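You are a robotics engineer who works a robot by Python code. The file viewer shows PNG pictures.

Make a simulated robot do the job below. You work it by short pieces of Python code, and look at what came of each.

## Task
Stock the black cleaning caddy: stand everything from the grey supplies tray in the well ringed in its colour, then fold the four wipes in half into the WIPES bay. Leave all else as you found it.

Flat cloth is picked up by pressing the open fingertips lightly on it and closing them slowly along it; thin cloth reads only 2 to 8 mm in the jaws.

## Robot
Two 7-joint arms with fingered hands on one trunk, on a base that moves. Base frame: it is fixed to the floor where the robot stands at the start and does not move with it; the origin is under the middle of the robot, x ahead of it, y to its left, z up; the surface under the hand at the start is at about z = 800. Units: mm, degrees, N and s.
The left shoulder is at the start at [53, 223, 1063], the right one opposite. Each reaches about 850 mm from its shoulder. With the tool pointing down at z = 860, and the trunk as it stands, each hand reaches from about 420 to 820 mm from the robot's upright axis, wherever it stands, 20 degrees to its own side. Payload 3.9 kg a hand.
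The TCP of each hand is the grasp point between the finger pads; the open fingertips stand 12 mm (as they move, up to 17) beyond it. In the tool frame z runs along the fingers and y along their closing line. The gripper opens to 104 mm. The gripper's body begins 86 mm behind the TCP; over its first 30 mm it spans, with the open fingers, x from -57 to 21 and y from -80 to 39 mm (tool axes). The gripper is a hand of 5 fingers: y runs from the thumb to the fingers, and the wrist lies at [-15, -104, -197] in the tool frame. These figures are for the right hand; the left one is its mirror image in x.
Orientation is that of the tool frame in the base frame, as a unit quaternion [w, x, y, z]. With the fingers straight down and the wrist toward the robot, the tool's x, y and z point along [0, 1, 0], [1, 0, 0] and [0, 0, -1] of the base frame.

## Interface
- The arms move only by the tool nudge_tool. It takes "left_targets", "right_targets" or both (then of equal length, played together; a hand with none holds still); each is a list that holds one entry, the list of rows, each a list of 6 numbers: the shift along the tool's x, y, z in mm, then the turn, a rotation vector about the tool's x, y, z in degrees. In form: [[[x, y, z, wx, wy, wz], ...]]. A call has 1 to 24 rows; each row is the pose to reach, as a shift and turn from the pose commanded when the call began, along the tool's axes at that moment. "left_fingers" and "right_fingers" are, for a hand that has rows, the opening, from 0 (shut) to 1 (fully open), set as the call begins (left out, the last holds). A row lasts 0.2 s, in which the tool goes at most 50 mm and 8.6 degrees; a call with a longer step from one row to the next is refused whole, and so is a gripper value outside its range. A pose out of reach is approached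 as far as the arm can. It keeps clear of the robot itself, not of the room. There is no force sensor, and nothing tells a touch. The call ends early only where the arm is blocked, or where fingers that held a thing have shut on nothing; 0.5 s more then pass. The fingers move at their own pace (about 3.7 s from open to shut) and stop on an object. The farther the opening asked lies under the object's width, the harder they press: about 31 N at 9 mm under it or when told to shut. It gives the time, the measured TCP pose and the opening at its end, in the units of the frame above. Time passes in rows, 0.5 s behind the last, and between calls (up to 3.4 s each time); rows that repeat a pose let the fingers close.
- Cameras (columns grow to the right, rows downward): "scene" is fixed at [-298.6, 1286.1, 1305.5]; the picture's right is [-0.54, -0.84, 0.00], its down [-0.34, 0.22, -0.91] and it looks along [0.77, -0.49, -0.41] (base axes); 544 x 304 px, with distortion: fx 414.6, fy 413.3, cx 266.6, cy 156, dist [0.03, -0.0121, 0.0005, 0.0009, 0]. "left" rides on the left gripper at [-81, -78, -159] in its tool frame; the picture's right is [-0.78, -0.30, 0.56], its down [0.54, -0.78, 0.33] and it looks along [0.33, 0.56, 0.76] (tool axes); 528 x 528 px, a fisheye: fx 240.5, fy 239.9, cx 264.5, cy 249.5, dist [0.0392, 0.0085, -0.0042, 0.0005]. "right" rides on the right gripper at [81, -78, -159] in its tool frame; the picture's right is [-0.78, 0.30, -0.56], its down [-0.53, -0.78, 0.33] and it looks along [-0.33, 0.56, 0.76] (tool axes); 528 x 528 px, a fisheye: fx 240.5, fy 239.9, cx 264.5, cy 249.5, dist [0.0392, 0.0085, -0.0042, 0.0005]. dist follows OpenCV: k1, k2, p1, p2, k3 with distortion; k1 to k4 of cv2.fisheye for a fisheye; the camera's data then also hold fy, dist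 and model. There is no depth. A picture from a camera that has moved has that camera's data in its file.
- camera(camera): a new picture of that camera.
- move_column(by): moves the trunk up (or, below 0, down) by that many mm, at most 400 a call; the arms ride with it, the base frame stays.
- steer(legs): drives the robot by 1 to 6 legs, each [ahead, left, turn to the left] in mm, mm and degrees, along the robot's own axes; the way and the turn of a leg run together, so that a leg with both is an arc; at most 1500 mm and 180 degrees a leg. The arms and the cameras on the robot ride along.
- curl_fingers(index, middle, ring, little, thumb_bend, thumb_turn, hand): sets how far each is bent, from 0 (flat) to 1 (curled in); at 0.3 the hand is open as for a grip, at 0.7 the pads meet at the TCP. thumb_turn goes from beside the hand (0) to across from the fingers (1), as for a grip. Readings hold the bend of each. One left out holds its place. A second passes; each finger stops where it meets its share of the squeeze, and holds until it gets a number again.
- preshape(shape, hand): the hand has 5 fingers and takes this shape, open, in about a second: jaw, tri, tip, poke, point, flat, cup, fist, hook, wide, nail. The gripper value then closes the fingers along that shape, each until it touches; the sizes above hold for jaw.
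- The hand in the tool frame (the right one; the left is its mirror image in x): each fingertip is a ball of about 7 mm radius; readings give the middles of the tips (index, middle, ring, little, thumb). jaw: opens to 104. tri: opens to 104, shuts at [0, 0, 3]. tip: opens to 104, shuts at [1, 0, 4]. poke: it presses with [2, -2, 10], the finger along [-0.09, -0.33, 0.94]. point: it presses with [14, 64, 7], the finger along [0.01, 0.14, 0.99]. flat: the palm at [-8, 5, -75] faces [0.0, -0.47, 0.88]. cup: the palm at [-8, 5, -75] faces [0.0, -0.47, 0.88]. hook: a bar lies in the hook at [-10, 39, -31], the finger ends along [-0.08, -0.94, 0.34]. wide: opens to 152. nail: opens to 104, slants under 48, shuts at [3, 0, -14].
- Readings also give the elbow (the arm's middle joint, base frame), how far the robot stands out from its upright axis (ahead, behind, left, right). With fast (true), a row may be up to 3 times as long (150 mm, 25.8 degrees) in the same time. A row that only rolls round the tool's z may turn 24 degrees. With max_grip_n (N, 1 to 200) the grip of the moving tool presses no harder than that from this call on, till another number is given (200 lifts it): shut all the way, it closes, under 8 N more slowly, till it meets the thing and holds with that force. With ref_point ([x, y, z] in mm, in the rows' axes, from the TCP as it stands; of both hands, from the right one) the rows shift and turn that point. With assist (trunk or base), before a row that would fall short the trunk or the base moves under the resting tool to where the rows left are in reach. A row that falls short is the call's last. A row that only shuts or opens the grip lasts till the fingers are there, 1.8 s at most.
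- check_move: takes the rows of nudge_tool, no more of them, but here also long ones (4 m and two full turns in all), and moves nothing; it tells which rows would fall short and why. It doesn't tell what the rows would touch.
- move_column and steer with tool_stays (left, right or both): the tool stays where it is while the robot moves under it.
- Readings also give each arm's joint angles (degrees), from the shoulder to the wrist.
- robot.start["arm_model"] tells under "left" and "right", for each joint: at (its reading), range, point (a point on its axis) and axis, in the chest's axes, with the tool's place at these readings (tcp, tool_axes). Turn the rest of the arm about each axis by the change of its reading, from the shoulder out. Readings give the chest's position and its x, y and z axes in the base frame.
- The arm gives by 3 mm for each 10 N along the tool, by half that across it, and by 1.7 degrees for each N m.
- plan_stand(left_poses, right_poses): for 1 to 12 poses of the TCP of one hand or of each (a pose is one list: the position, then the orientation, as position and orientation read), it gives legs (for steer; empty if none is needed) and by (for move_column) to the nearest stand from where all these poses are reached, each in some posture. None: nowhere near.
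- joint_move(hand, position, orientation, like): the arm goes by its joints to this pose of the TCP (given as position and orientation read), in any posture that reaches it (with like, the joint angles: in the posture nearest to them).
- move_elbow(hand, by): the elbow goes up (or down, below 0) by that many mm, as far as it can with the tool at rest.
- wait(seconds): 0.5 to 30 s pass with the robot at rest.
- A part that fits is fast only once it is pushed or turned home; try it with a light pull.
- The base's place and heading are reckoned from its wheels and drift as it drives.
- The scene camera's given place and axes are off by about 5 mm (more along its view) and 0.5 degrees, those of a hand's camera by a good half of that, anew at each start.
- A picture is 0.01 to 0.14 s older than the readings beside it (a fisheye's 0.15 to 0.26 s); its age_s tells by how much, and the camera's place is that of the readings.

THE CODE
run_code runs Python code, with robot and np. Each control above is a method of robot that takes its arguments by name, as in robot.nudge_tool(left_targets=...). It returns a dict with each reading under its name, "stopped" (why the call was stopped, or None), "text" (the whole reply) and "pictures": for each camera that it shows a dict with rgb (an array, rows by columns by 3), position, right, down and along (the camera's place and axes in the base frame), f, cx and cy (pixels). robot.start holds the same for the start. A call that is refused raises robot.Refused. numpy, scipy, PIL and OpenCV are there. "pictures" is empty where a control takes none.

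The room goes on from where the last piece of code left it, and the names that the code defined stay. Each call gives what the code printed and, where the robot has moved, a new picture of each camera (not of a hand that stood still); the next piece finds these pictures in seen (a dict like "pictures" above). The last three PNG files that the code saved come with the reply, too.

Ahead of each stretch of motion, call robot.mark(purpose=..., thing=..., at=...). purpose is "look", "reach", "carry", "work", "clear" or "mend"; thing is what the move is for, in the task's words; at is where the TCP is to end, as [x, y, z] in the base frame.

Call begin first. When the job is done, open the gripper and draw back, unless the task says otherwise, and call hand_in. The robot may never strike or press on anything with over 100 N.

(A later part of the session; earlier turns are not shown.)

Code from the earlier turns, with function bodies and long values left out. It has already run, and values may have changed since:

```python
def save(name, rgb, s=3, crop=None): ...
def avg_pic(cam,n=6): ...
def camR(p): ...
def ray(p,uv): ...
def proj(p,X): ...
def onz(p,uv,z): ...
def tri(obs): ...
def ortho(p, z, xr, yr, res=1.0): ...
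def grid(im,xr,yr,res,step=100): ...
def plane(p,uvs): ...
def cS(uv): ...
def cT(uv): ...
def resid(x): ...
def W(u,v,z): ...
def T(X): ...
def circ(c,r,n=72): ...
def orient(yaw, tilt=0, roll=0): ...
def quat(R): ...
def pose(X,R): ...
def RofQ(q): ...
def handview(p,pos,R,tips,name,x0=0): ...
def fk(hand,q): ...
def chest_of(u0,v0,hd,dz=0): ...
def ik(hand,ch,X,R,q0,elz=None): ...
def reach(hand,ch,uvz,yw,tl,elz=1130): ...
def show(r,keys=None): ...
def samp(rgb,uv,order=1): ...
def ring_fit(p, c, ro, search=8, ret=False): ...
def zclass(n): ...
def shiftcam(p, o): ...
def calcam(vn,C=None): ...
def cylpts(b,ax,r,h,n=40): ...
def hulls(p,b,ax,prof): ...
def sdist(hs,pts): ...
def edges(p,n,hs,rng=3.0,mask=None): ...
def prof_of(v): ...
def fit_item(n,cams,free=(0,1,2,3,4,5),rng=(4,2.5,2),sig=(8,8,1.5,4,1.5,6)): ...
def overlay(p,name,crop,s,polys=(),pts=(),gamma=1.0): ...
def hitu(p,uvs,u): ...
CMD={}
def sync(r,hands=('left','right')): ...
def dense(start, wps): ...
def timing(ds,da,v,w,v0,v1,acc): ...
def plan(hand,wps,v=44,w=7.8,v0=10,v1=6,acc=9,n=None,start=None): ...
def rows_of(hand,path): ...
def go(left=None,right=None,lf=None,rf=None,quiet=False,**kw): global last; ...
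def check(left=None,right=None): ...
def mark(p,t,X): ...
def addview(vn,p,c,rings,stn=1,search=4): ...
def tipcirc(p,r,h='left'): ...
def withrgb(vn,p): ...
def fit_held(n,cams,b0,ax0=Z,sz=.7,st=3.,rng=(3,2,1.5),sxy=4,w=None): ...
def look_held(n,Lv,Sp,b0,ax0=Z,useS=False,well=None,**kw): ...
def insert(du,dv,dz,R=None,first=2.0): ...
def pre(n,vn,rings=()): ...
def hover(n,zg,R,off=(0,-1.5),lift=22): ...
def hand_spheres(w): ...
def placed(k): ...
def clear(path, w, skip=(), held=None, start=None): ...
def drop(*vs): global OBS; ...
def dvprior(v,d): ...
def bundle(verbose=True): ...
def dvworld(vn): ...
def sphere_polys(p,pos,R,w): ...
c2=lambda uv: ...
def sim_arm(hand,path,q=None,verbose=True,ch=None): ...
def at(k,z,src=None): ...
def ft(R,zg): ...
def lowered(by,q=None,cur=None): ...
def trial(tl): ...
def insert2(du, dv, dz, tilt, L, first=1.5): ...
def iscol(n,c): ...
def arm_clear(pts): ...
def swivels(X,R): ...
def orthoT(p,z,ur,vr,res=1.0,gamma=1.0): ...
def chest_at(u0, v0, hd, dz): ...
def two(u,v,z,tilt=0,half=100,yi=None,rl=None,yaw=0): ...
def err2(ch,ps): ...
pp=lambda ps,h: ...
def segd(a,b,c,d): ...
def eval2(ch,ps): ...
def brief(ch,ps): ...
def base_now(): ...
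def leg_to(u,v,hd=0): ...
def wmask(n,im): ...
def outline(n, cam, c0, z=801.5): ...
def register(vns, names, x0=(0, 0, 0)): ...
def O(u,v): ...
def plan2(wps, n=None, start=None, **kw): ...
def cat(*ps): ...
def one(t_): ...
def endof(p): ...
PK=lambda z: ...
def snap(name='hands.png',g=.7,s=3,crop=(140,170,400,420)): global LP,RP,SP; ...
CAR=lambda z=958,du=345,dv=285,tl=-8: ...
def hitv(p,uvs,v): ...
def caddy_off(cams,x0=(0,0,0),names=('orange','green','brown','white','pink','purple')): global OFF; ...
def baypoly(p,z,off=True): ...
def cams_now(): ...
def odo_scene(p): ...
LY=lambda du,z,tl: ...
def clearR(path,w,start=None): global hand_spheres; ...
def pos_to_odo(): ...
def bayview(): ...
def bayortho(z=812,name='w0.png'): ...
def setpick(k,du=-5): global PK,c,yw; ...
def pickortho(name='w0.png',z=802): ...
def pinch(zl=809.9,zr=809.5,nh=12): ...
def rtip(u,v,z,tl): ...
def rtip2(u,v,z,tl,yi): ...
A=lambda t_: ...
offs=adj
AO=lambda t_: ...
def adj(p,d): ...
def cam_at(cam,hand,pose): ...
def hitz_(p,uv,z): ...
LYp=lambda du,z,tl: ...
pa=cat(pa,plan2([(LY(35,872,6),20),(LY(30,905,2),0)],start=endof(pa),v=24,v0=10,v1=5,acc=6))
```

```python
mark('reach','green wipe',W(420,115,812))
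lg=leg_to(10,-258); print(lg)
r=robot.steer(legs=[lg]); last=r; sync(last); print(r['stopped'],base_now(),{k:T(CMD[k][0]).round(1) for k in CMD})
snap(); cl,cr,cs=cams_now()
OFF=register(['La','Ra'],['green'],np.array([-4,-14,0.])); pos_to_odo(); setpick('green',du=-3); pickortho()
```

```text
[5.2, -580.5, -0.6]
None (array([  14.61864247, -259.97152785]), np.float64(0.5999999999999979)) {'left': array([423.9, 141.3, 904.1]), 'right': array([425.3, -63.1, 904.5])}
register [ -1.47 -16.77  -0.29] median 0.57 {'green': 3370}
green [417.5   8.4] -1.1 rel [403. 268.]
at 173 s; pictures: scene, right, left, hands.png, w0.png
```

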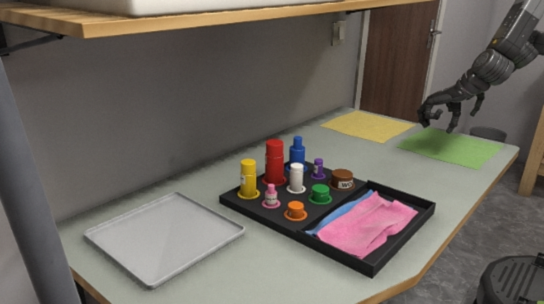

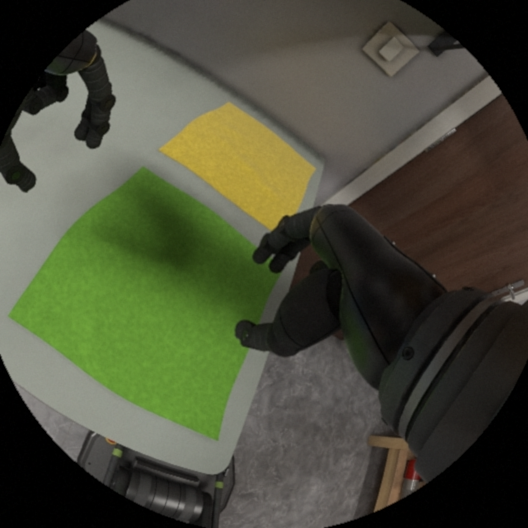

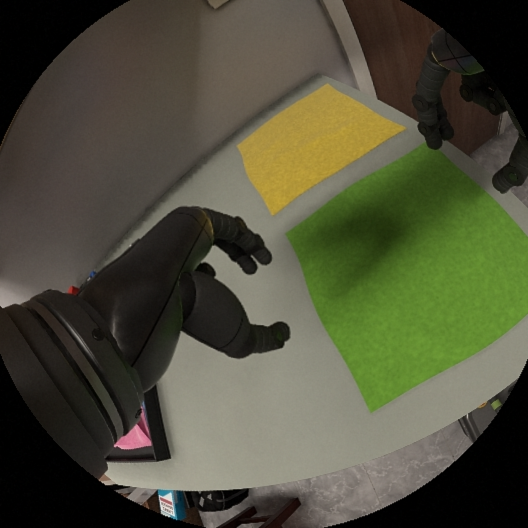

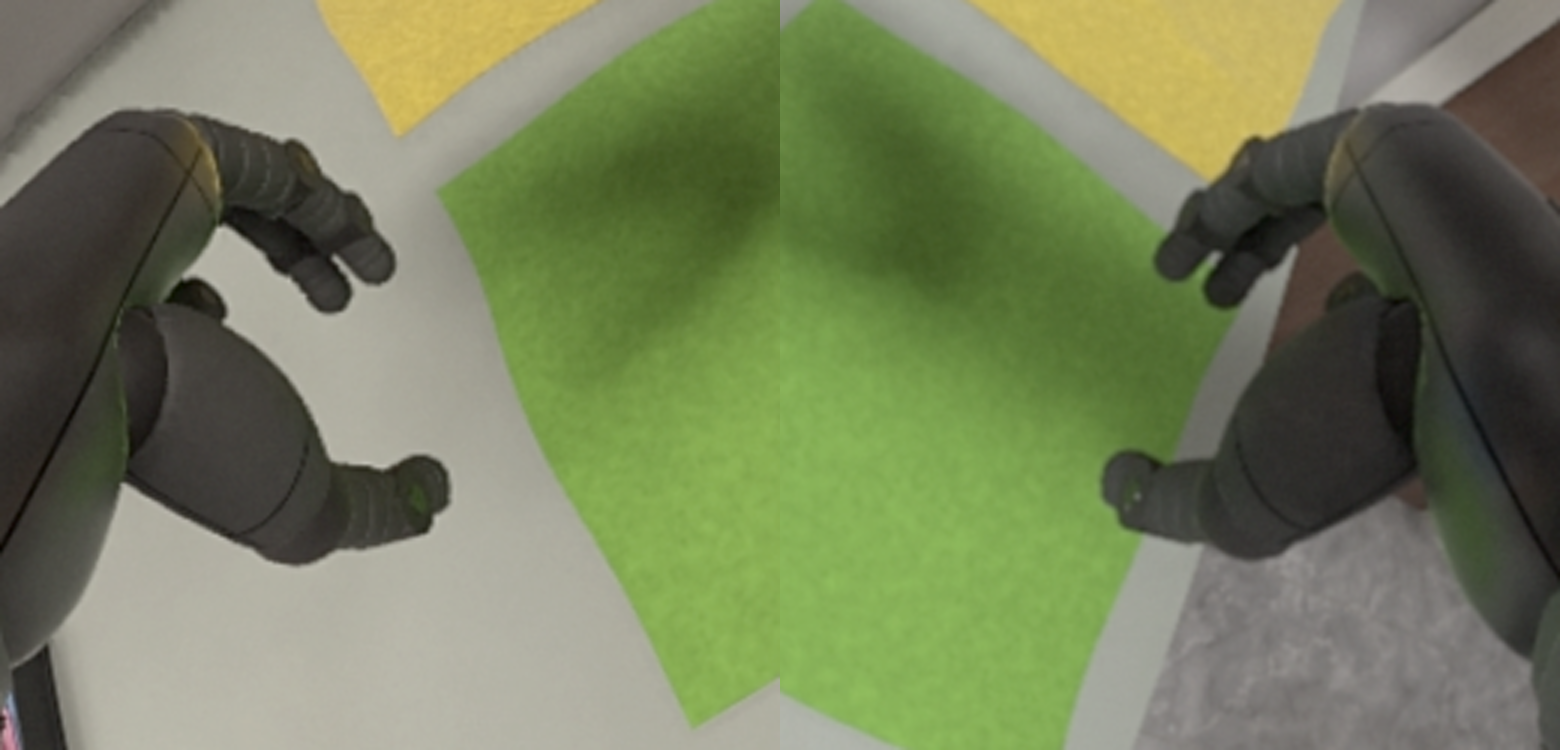

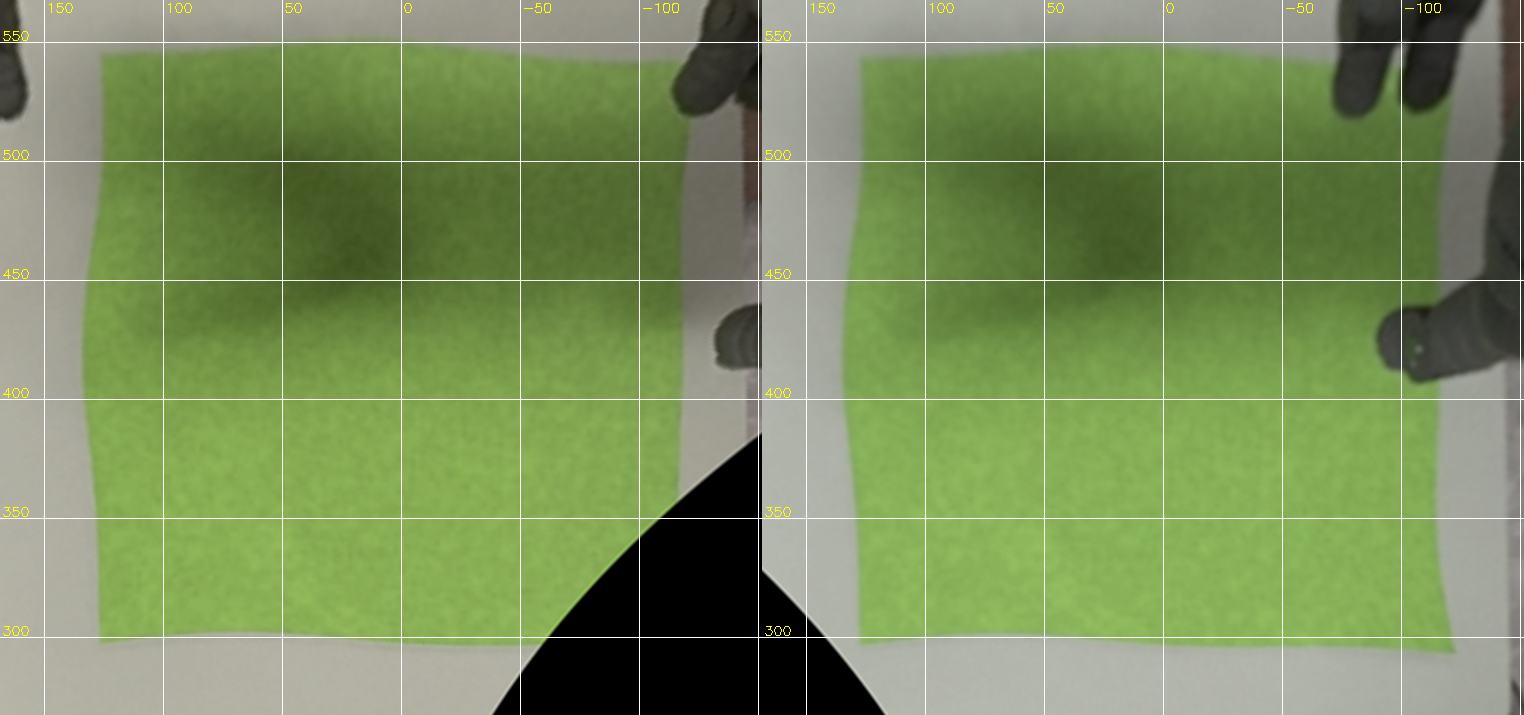

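```python
setpick('green',du=0)
pa=cat(plan2([(PK(858,tl=1),30),(PK(821,tl=1),0)],v1=10),one(PK(815.5,tl=1)),one(PK(811.5,tl=1)),one(PK(809.2,tl=1)))
print(len(pa['left'])); check(**pa)
mark('reach','green wipe',pa['left'][-1][0])
r=go(**pa); show(r,['fingertips']); snap(s=4,crop=(180,200,380,400))
def tipz(r):
    for h in('left','right'):
        R=RofQ(r[h+'_orientation']); print(h,T(np.array(r[h+'_position'])+R.apply(np.array(r[h+'_fingertips'])[[0,1,4]])).round(1).tolist())
tipz(r)
```

```text
green [420.5   8.4] -1.1 rel [406. 268.]
8
check: every row is in reach
left fingertips at the last pose, as now bent (base frame): [[412.0, 214.0, 807.0], [408.0, 231.0, 806.0], [365.0, 244.0, 863.0], [361.0, 256.0, 869.0], [346.0, 211.0, 806.0]]
right fingertips at the last pose, as now bent (base frame): [[457.0, 37.0, 807.0], [463.0, 20.0, 806.0], [430.0, -11.0, 863.0], [433.0, -22.0, 869.0], [398.0, 9.0, 806.0]]
left rows 8 t 175.2 at [422.5 109.5 812.5] err [ 0.1 -0.9  3.3] [0.29 0.25 0.07] open 51.0 elbow [ 308.    9. 1279.] q [141.5, 5.7, 143.4, 126.6, 118.2, 48.9, 38.6]
right rows 8 t 175.2 at [418.5 -94.3 812.4] err [-0.2 -0.7  3.2] [ 0.13 -0.07  0.22] open 50.0 elbow [ 388. -420. 1029.] q [91.7, -7.1, -95.9, 100.1, -135.1, 93.8, -72.3]
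left_fingertips [[-8.6, 32.2, 3.7], [7.8, 31.9, 4.2], [24.5, -6.8, -54.7], [37.1, -8.7, -62.6], [1.2, -34.2, 2.9]]
right_fingertips [[8.5, 31.5, 3.7], [-8.4, 32.7, 4.0], [-24.6, -8.1, -54.8], [-35.9, -8.6, -61.8], [0.7, -32.5, 3.5]]
left [[454.0, 98.5, 809.9], [454.9, 114.8, 808.3], [388.5, 112.9, 809.0]]
right [[449.7, -84.3, 810.0], [451.5, -101.1, 808.5], [386.0, -94.5, 808.2]]
at 175 s; pictures: scene, right, left, hands.png
```

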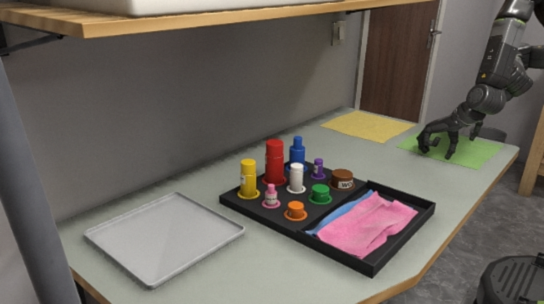

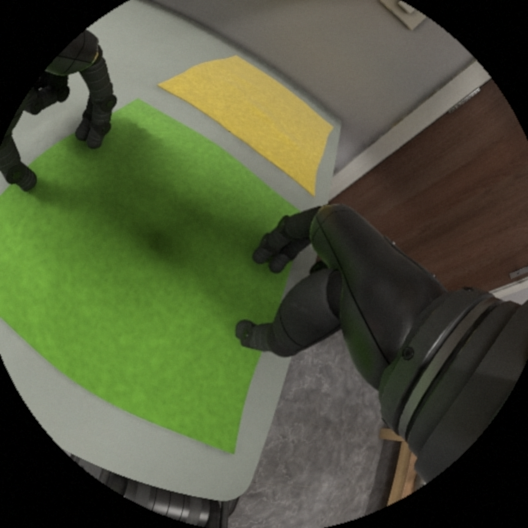

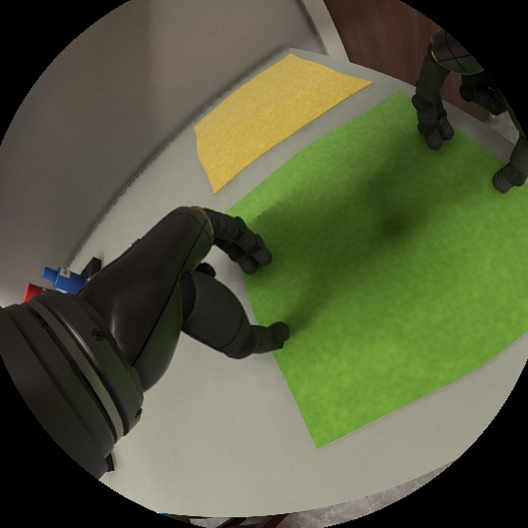

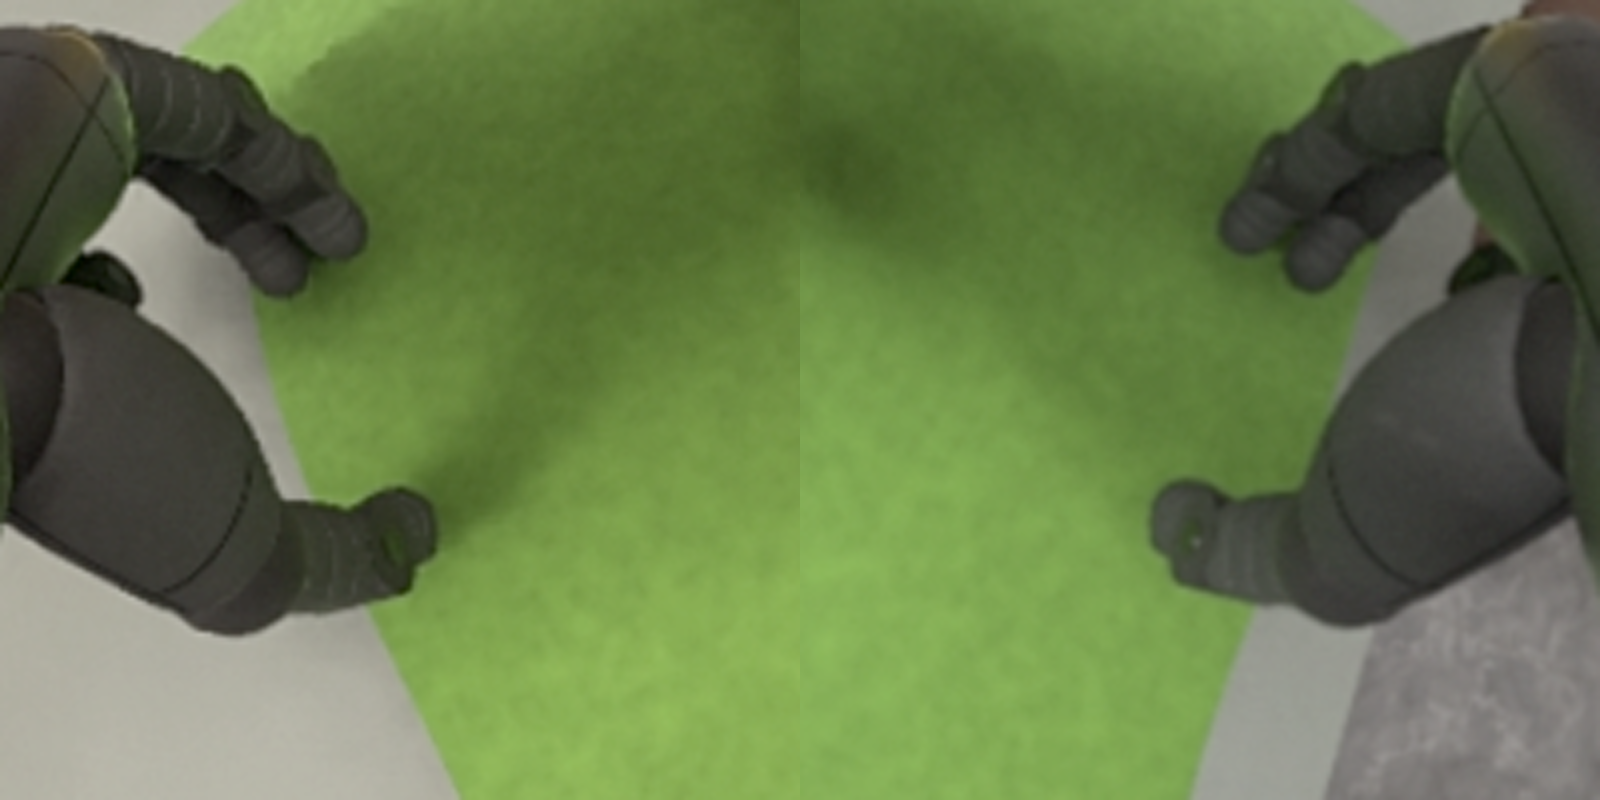

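```python
mark('work','green wipe',CMD['left'][0])
t_=PK(809.35,tl=1)
r=go(**cat(*[one(t_)]*11),lf=0,rf=0,max_grip_n=20); show(r,['fingertips']); tipz(r); snap(s=4,crop=(180,200,380,400))
```

```text
left rows 11 t 180.0 at [421.7 109.1 812.4] err [-0.7 -1.3  3. ] [0.1  0.12 0.08] open 0.0 elbow [ 308.    9. 1279.] q [141.5, 5.8, 143.4, 126.8, 118.4, 49.2, 38.3]
right rows 11 t 180.0 at [418.4 -93.7 812.8] err [-0.2 -0.1  3.4] [ 0.27 -0.25  0.22] open 0.0 elbow [ 388. -420. 1029.] q [91.7, -7.1, -96.0, 100.1, -135.3, 93.9, -72.0]
left_fingertips [[-7.8, -4.5, 1.9], [9.4, -3.4, 2.0], [24.8, -5.3, -65.7], [37.3, -4.8, -71.0], [1.2, -18.4, 1.6]]
right_fingertips [[8.4, -2.6, 1.9], [-8.8, -2.5, 2.9], [-25.0, -4.3, -65.0], [-37.2, -5.2, -70.4], [0.9, -17.4, 2.5]]
left [[416.7, 101.5, 810.9], [419.0, 118.5, 809.7], [403.5, 111.4, 810.4]]
right [[415.5, -85.3, 811.5], [416.3, -102.4, 809.2], [401.0, -93.3, 809.9]]
at 180 s; pictures: scene, right, left, hands.png
```

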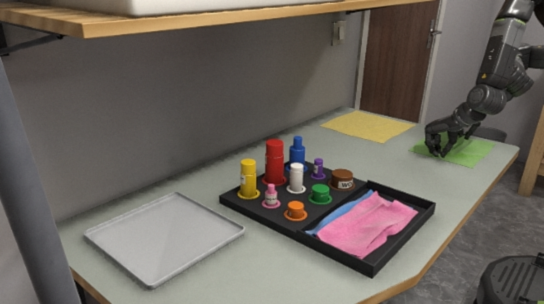

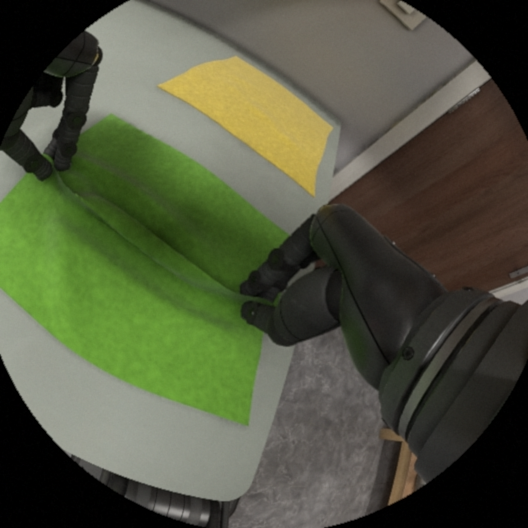

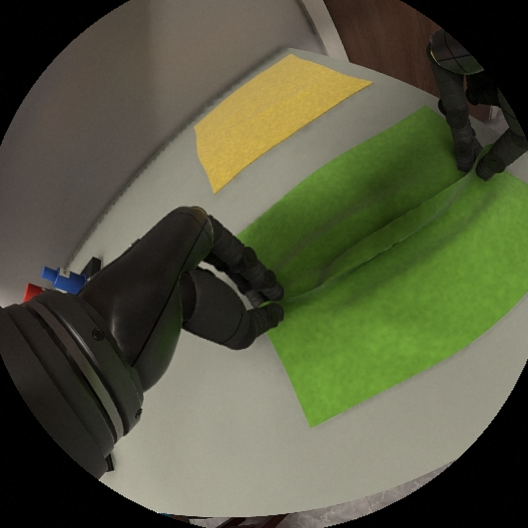

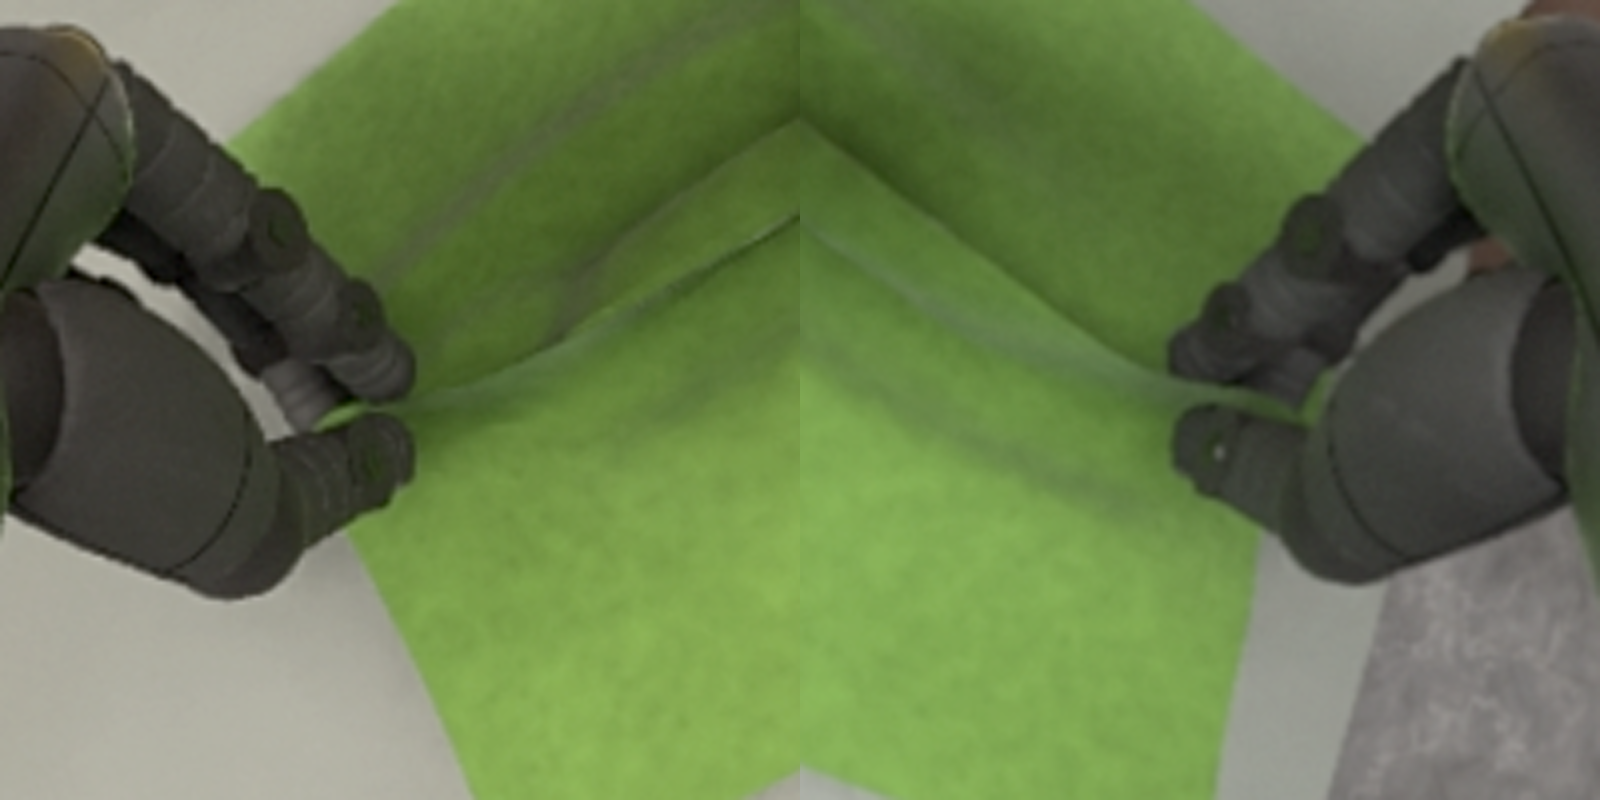

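```python
pa=plan2([(PK(830,tl=1),8),(PK(935,-8,2,-2),35),(CAR(972,342,290),0)],v=28,v0=7,v1=5,acc=5)
print(len(pa['left']),[T(p[0]).round(0).tolist() for p in pa['left']])
sim_arm('left',pa['left']); sim_arm('right',pa['right'])
txt=robot.check_move(left_targets=[rows_of('left',pa['left'])],right_targets=[rows_of('right',pa['right'])])['text']; print(txt[:60])
if 'every row is in reach' in txt:
    mark('carry','green wipe',pa['left'][-1][0])
    r=go(**pa); show(r,['fingertips']); snap(); cl,cr,cs=cams_now(); overlay(cs,'s.png',(400,60,520,180),7,[],[],.7)
```

```text
11 [[422.0, 110.0, 818.0], [422.0, 110.0, 831.0], [421.0, 111.0, 849.0], [419.0, 111.0, 871.0], [417.0, 112.0, 897.0], [412.0, 113.0, 922.0], [399.0, 118.0, 942.0], [384.0, 123.0, 954.0], [371.0, 127.0, 963.0], [362.0, 130.0, 968.0], [357.0, 132.0, 972.0]]
  arm: shelf (168, 0.0, [422.0, 110.0, 818.0], [305.0, 10.0, 1282.0]) err 0.0 end q [162.  -8. 124. 126.  71.  55.  80.] elbow [ 213.  -69. 1358.] min q4 126
  arm: shelf (141, 0.0, [357.0, -72.0, 972.0], [377.0, -384.0, 1107.0]) err 0.0 end q [ 104.  -14.  -74.   96. -113.  108.  -77.] elbow [ 377. -384. 1107.] min q4 96
every row is in reach
left fingertips at the last pose, as n
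left rows 11 t 182.7 at [356.9 130.2 972.6] err [ 0.3 -1.8  0.6] [ 0.07 -0.22 -0.04] open 0.0 elbow [ 177.  -48. 1374.] q [170.4, -4.6, 129.4, 126.9, 64.0, 47.0, 84.5]
right rows 11 t 182.7 at [356.7 -73.6 972. ] err [ 0.1 -1.7  0. ] [-0.12 -0.18  0.17] open 0.0 elbow [ 356. -402. 1202.] q [123.5, -10.4, -87.8, 97.6, -95.3, 89.0, -71.7]
left_fingertips [[-8.1, -2.7, 2.1], [8.8, -2.3, 2.6], [24.8, -5.3, -65.7], [37.3, -4.8, -71.0], [-0.4, -15.3, 1.5]]
right_fingertips [[10.0, -2.4, 2.4], [-8.8, -2.5, 2.9], [-25.0, -4.3, -65.0], [-37.2, -5.2, -70.4], [0.9, -17.4, 2.5]]
at 184 s; pictures: scene, right, left, hands.png, s.png
```

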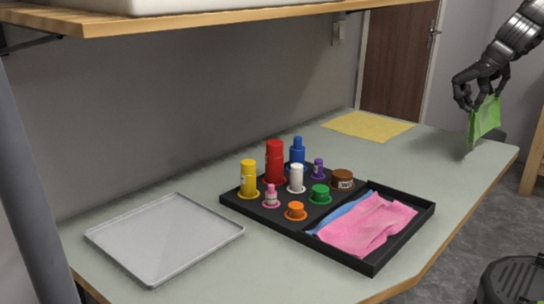

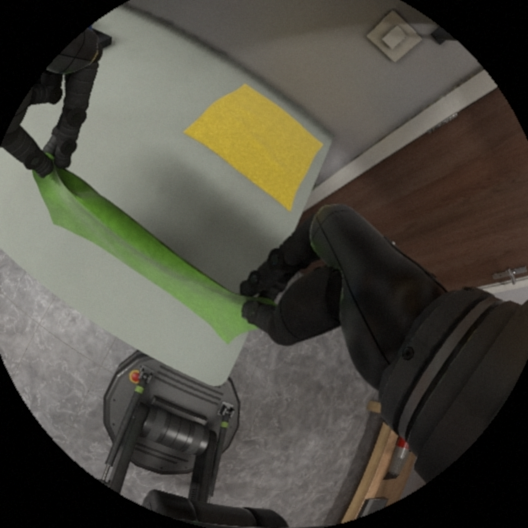

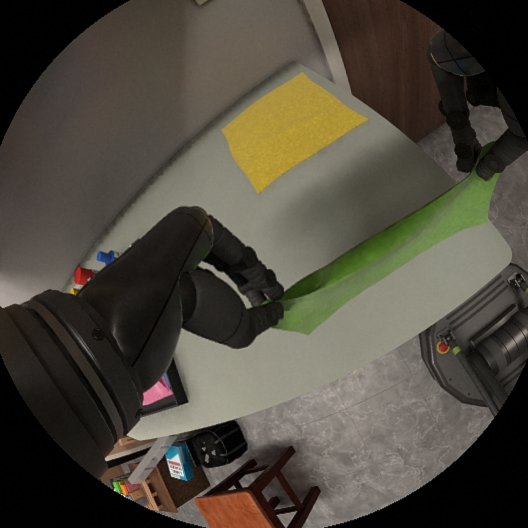

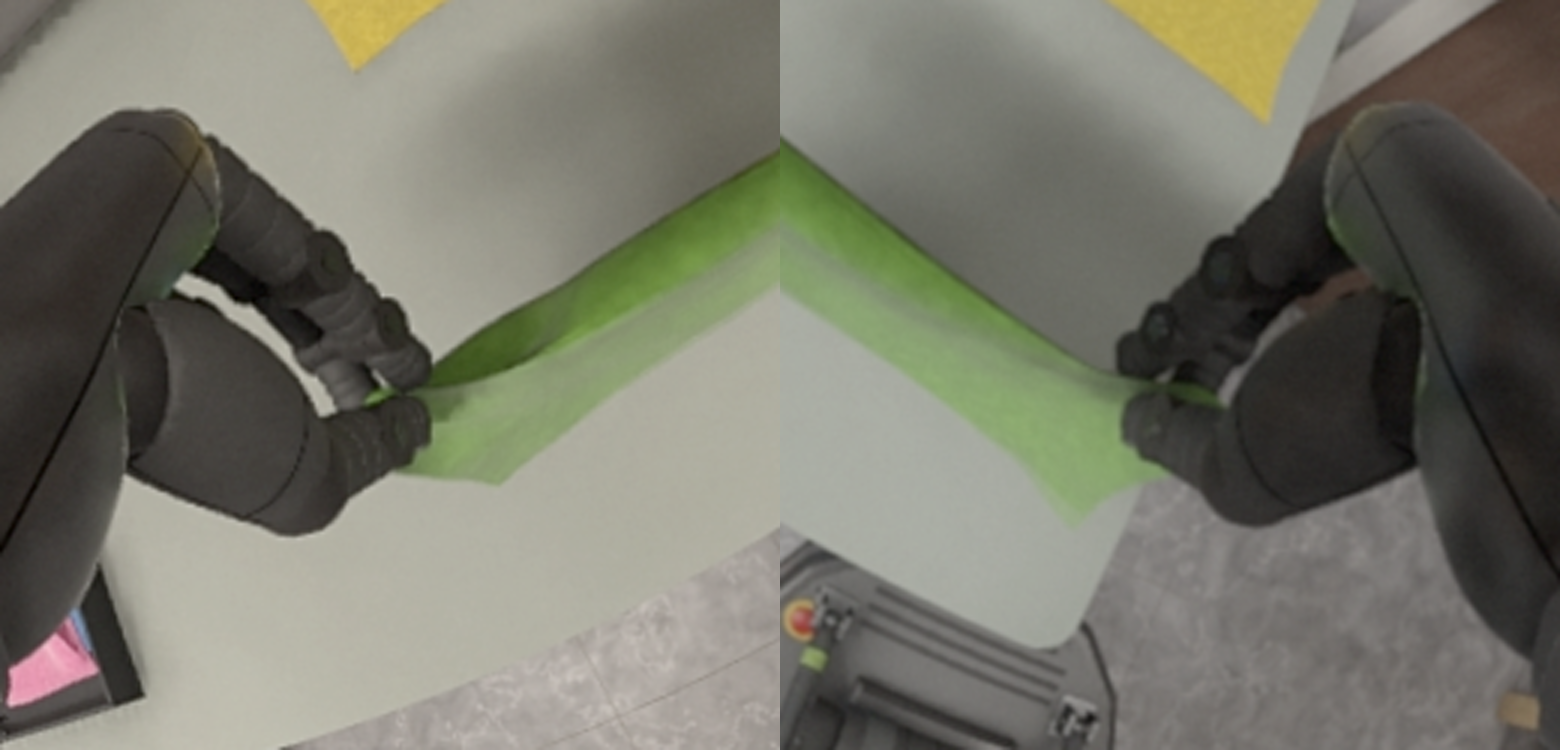

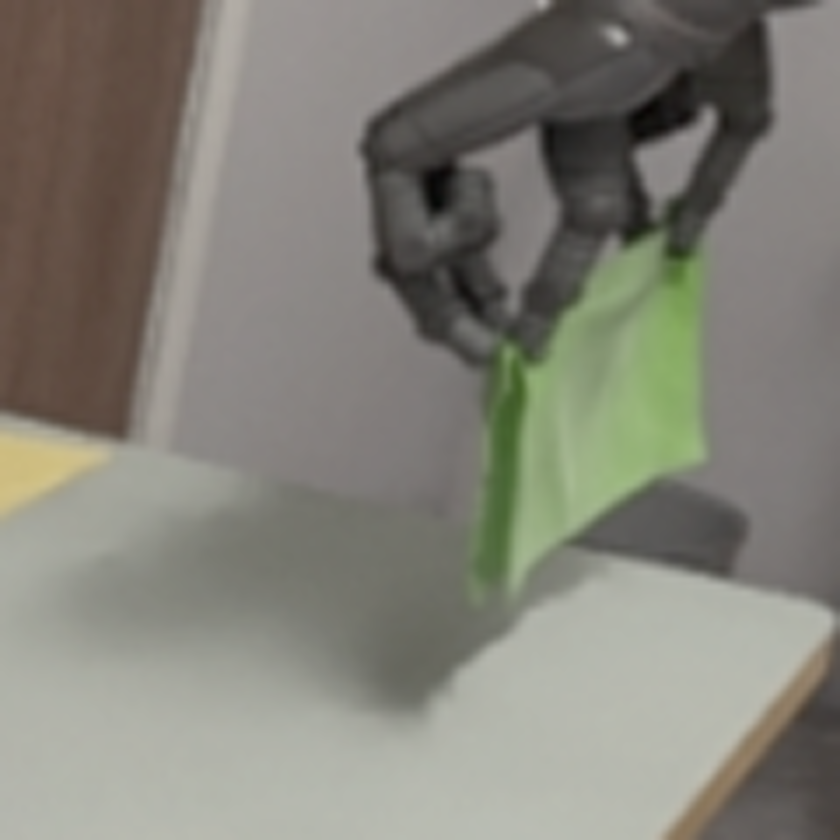

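```python
bx,bh=base_now(); tgt=CMD['left'][0]+W(3,322,0)-W(bx[0],bx[1],0)
mark('carry','green wipe',tgt)
lg=leg_to(3,322); print(lg)
r=robot.steer(legs=[lg]); last=r; sync(last); print(r['stopped'],base_now(),{k:T(CMD[k][0]).round(1) for k in CMD})
snap(); cl,cr,cs=cams_now(); caddy_off([cl,cr]); pos_to_odo()
overlay(cs,'s.png',(290,110,450,285),6,[],[],.7);
```

```text
[-8.6, 582.0, -0.6]
None (array([  4.42016356, 335.62920337]), np.float64(-0.1000000000000032)) {'left': array([347.8, 719.2, 973.3]), 'right': array([345.1, 515.6, 972.7])}
caddy [-2.29 -1.33 -0.12] n 239 med 0.31 bay centre [386.3 607.8]
at 188 s; pictures: scene, right, left, hands.png, s.png
```

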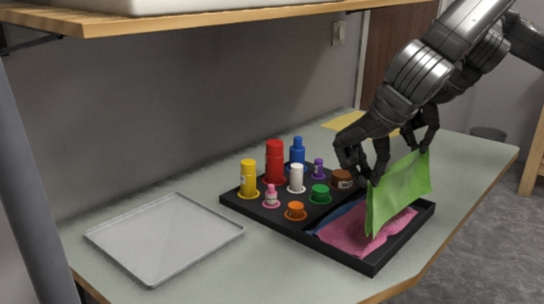

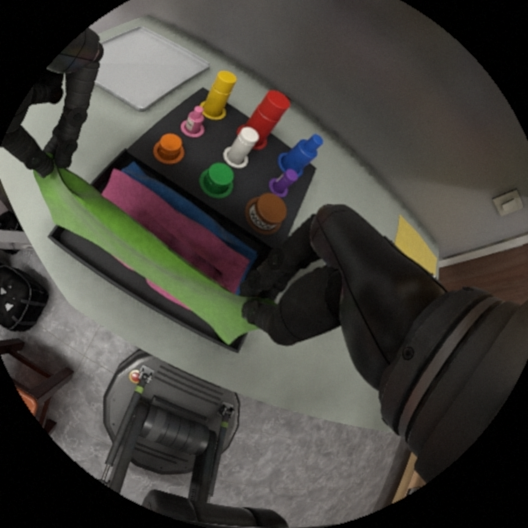

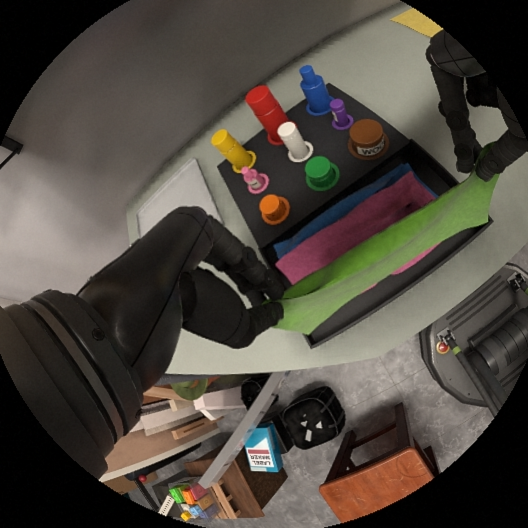

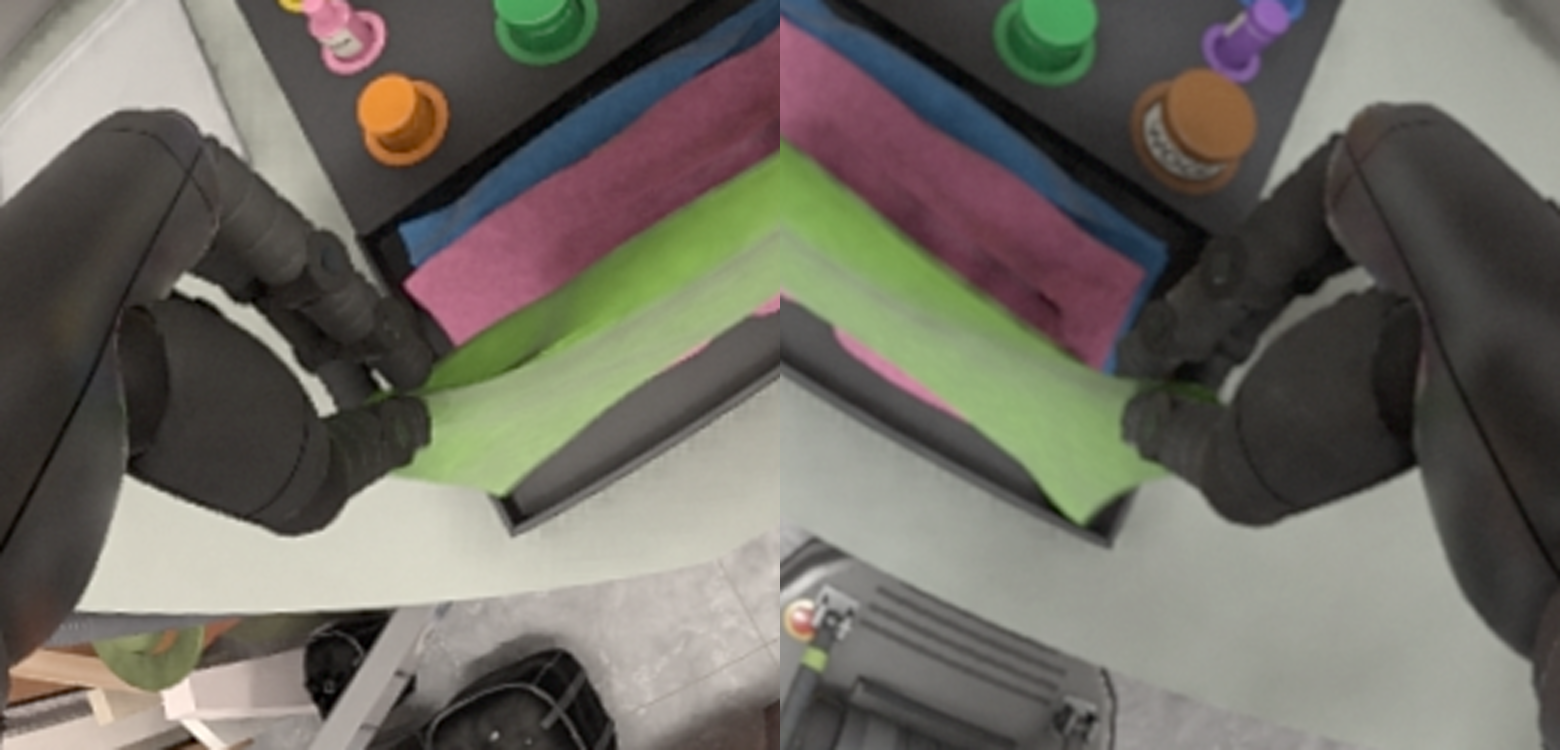

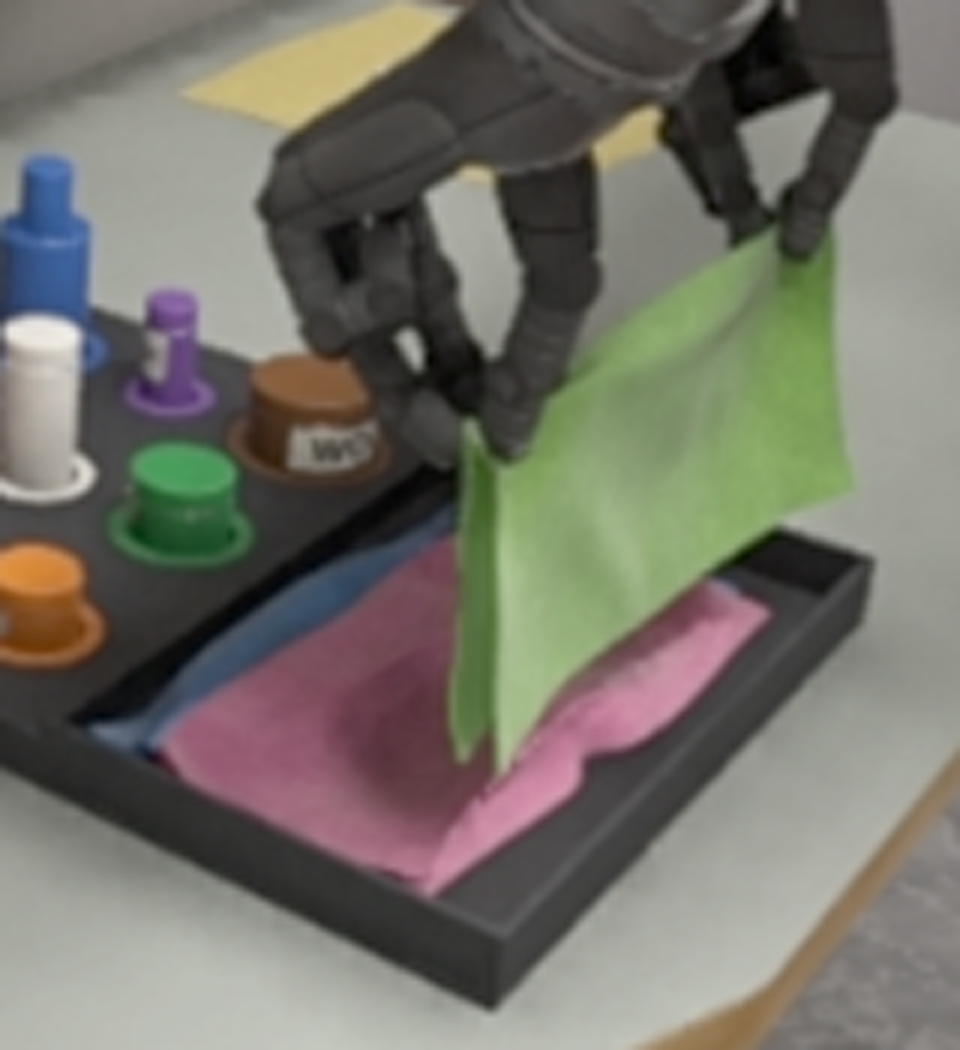

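```python
so=odo_scene(cs)
X,res=tri([(so,np.array([[290+499/6-.5,110+778/6-.5]])),(cl,np.array([[140+502/3-.5,170+495/3-.5]]))]); print('near-left',T(X).round(1),np.round(res,1))
X,res=tri([(so,np.array([[290+853/6-.5,110+490/6-.5]])),(cr,np.array([[128+(1084-780)/3-.5,170+523/3-.5]]))]); print('near-right',T(X).round(1),np.round(res,1))
for v in (725,735,745): print(v,hitv(so,np.array([[290+462/6-.5,110+767/6-.5]]),v).round(0).tolist())
# heights of the pink wipe's features from both hand cameras
print(O(303,464),O(473,754))
```

```text
near-left [311.5 738.4 868.9] [0.6 0.6]
near-right [302.9 488.3 868.9] [0.5 0.5]
725 [[329.0, 725.0, 857.0]]
735 [[324.0, 735.0, 865.0]]
745 [[320.0, 745.0, 872.0]]
[301.04707575 462.96917468] [471.63620543 752.6230178 ]
at 188 s; pictures: none, as the robot has not moved
```

```python
S_=lambda x,y:np.array([[290+x/6-.5,110+y/6-.5]]); L_=lambda x,y:np.array([[140+x/3-.5,170+y/3-.5]]); R_=lambda x,y:np.array([[128+(x-780)/3-.5,170+y/3-.5]])
for n,ob in (('pink back-left',[(so,S_(160,745)),(cl,L_(403,283))]),('blue back-left',[(so,S_(85,725)),(cl,L_(398,228))]),('wall back-left',[(so,S_(72,717)),(cl,L_(364,238))])):
    X,res=tri(ob); print(n,T(X).round(1),np.round(res,1))
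ub=O(388,609)[0]; vb=O(388,609)[1]+4
pa=plan2([(LY(44,935,6),12),(LY(10,888,0),30),(LY(-28,850,-5),12),(LY(-38,838,-7),0)],v=20,v0=9,v1=4,acc=5)
print(len(pa['left'])); clear(pa['left'],0); clearR(pa['right'],0); sim_arm('left',pa['left']); sim_arm('right',pa['right']); check(**pa)
```

```text
pink back-left [427.4 745.1 830.4] [1.2 1.2]
blue back-left [462.2 737.6 817.7] [0.1 0.1]
wall back-left [459.4 752.  831. ] [2.1 2.1]
13
clearance {}
clearance {}
  arm: shelf (190, 1.0, [407.0, 715.0, 946.0], [195.0, 572.0, 1361.0]) err 0.0 end q [152.   9. 137. 132. 102.  41.  45.] elbow [ 255.  616. 1317.] min q4 126
  arm: shelf (130, 0.0, [421.0, 510.0, 921.0], [349.0, 185.0, 1181.0]) err 0.0 end q [ 112.  -13. -103.  102. -110.   81.  -62.] elbow [ 359.  200. 1134.] min q4 96
check: every row is in reach
left fingertips at the last pose, as now bent (base frame): [[146.0, 773.0, 837.0], [142.0, 790.0, 835.0], [144.0, 812.0, 902.0], [141.0, 824.0, 906.0], [132.0, 777.0, 838.0]]
right fingertips at the last pose, as now bent (base frame): [[196.0, 593.0, 837.0], [202.0, 575.0, 835.0], [215.0, 557.0, 901.0], [218.0, 545.0, 905.0], [186.0, 580.0, 837.0]]
at 188 s; pictures: scene
```

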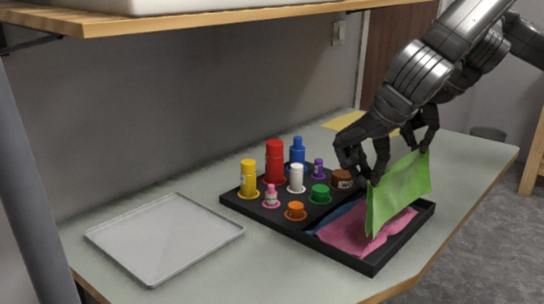

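```python
pa=plan2([(LY(-13,928,-8),20),(LY(28,885,-3),30),(LY(51,857,3),12),(LY(58,845,6),0)],v=20,v0=9,v1=4,acc=5)
print(len(pa['left']),[T(p[0]).round(0).tolist() for p in pa['left']])
clear(pa['left'],0); clearR(pa['right'],0); sim_arm('left',pa['left']); sim_arm('right',pa['right'])
e_=LY(58,845,6); clearR([e_['right'],LY(56,870,5)['right']],26,start=e_['right']); clear([e_['left'],LY(56,870,5)['left']],26,start=e_['left'])
def reach_ok(pa):
    txt=robot.check_move(**{h+'_targets':[rows_of(h,pa[h])] for h in pa})['text']; print(txt[:40] if 'every row is in reach' in txt else txt); return 'every row is in reach' in txt
reach_ok(pa)
```

```text
11 [[353.0, 718.0, 964.0], [360.0, 717.0, 952.0], [369.0, 715.0, 937.0], [379.0, 714.0, 922.0], [392.0, 714.0, 909.0], [404.0, 714.0, 896.0], [416.0, 714.0, 882.0], [428.0, 714.0, 869.0], [436.0, 714.0, 858.0], [441.0, 714.0, 850.0], [444.0, 714.0, 845.0]]
clearance {'orange': 29}
clearance {'brown': 16}
  arm: shelf (189, 1.0, [379.0, 714.0, 922.0], [210.0, 566.0, 1353.0]) err 0.0 end q [148.  10. 144. 123. 117.  46.  40.] elbow [ 274.  620. 1299.] min q4 123
  arm: shelf (129, 0.0, [379.0, 510.0, 923.0], [354.0, 180.0, 1173.0]) err 0.0 end q [ 113.  -12. -108.   94. -121.   77.  -66.] elbow [ 360.  195. 1137.] min q4 94
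clearance {'brown': 9}
clearance {'orange': 20}
every row is in reach
left fingertips at
at 188 s; pictures: scene
```

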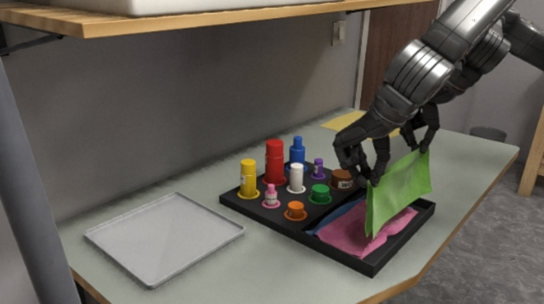

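```python
mark('work','green wipe, folded into the WIPES bay',pa['left'][-1][0])
r=go(**pa); bayview(); bayortho(822)
```

```text
left rows 11 t 191.6 at [444.1 715.1 844.7] err [-0.2  1.3 -0.3] [-0.03 -0.17 -0.05] open 0.0 elbow [ 270.  623. 1302.] q [148.2, 9.8, 144.3, 124.1, 117.2, 45.3, 38.5]
right rows 11 t 191.6 at [444.7 510.9 845.5] err [0.3 1.1 0.5] [-0.09 -0.13 -0.01] open 0.0 elbow [ 372.  178. 1055.] q [96.6, -8.5, -95.1, 95.2, -135.4, 91.2, -76.6]
at 192 s; pictures: scene, right, left, hands.png, s.png, w0.png
```

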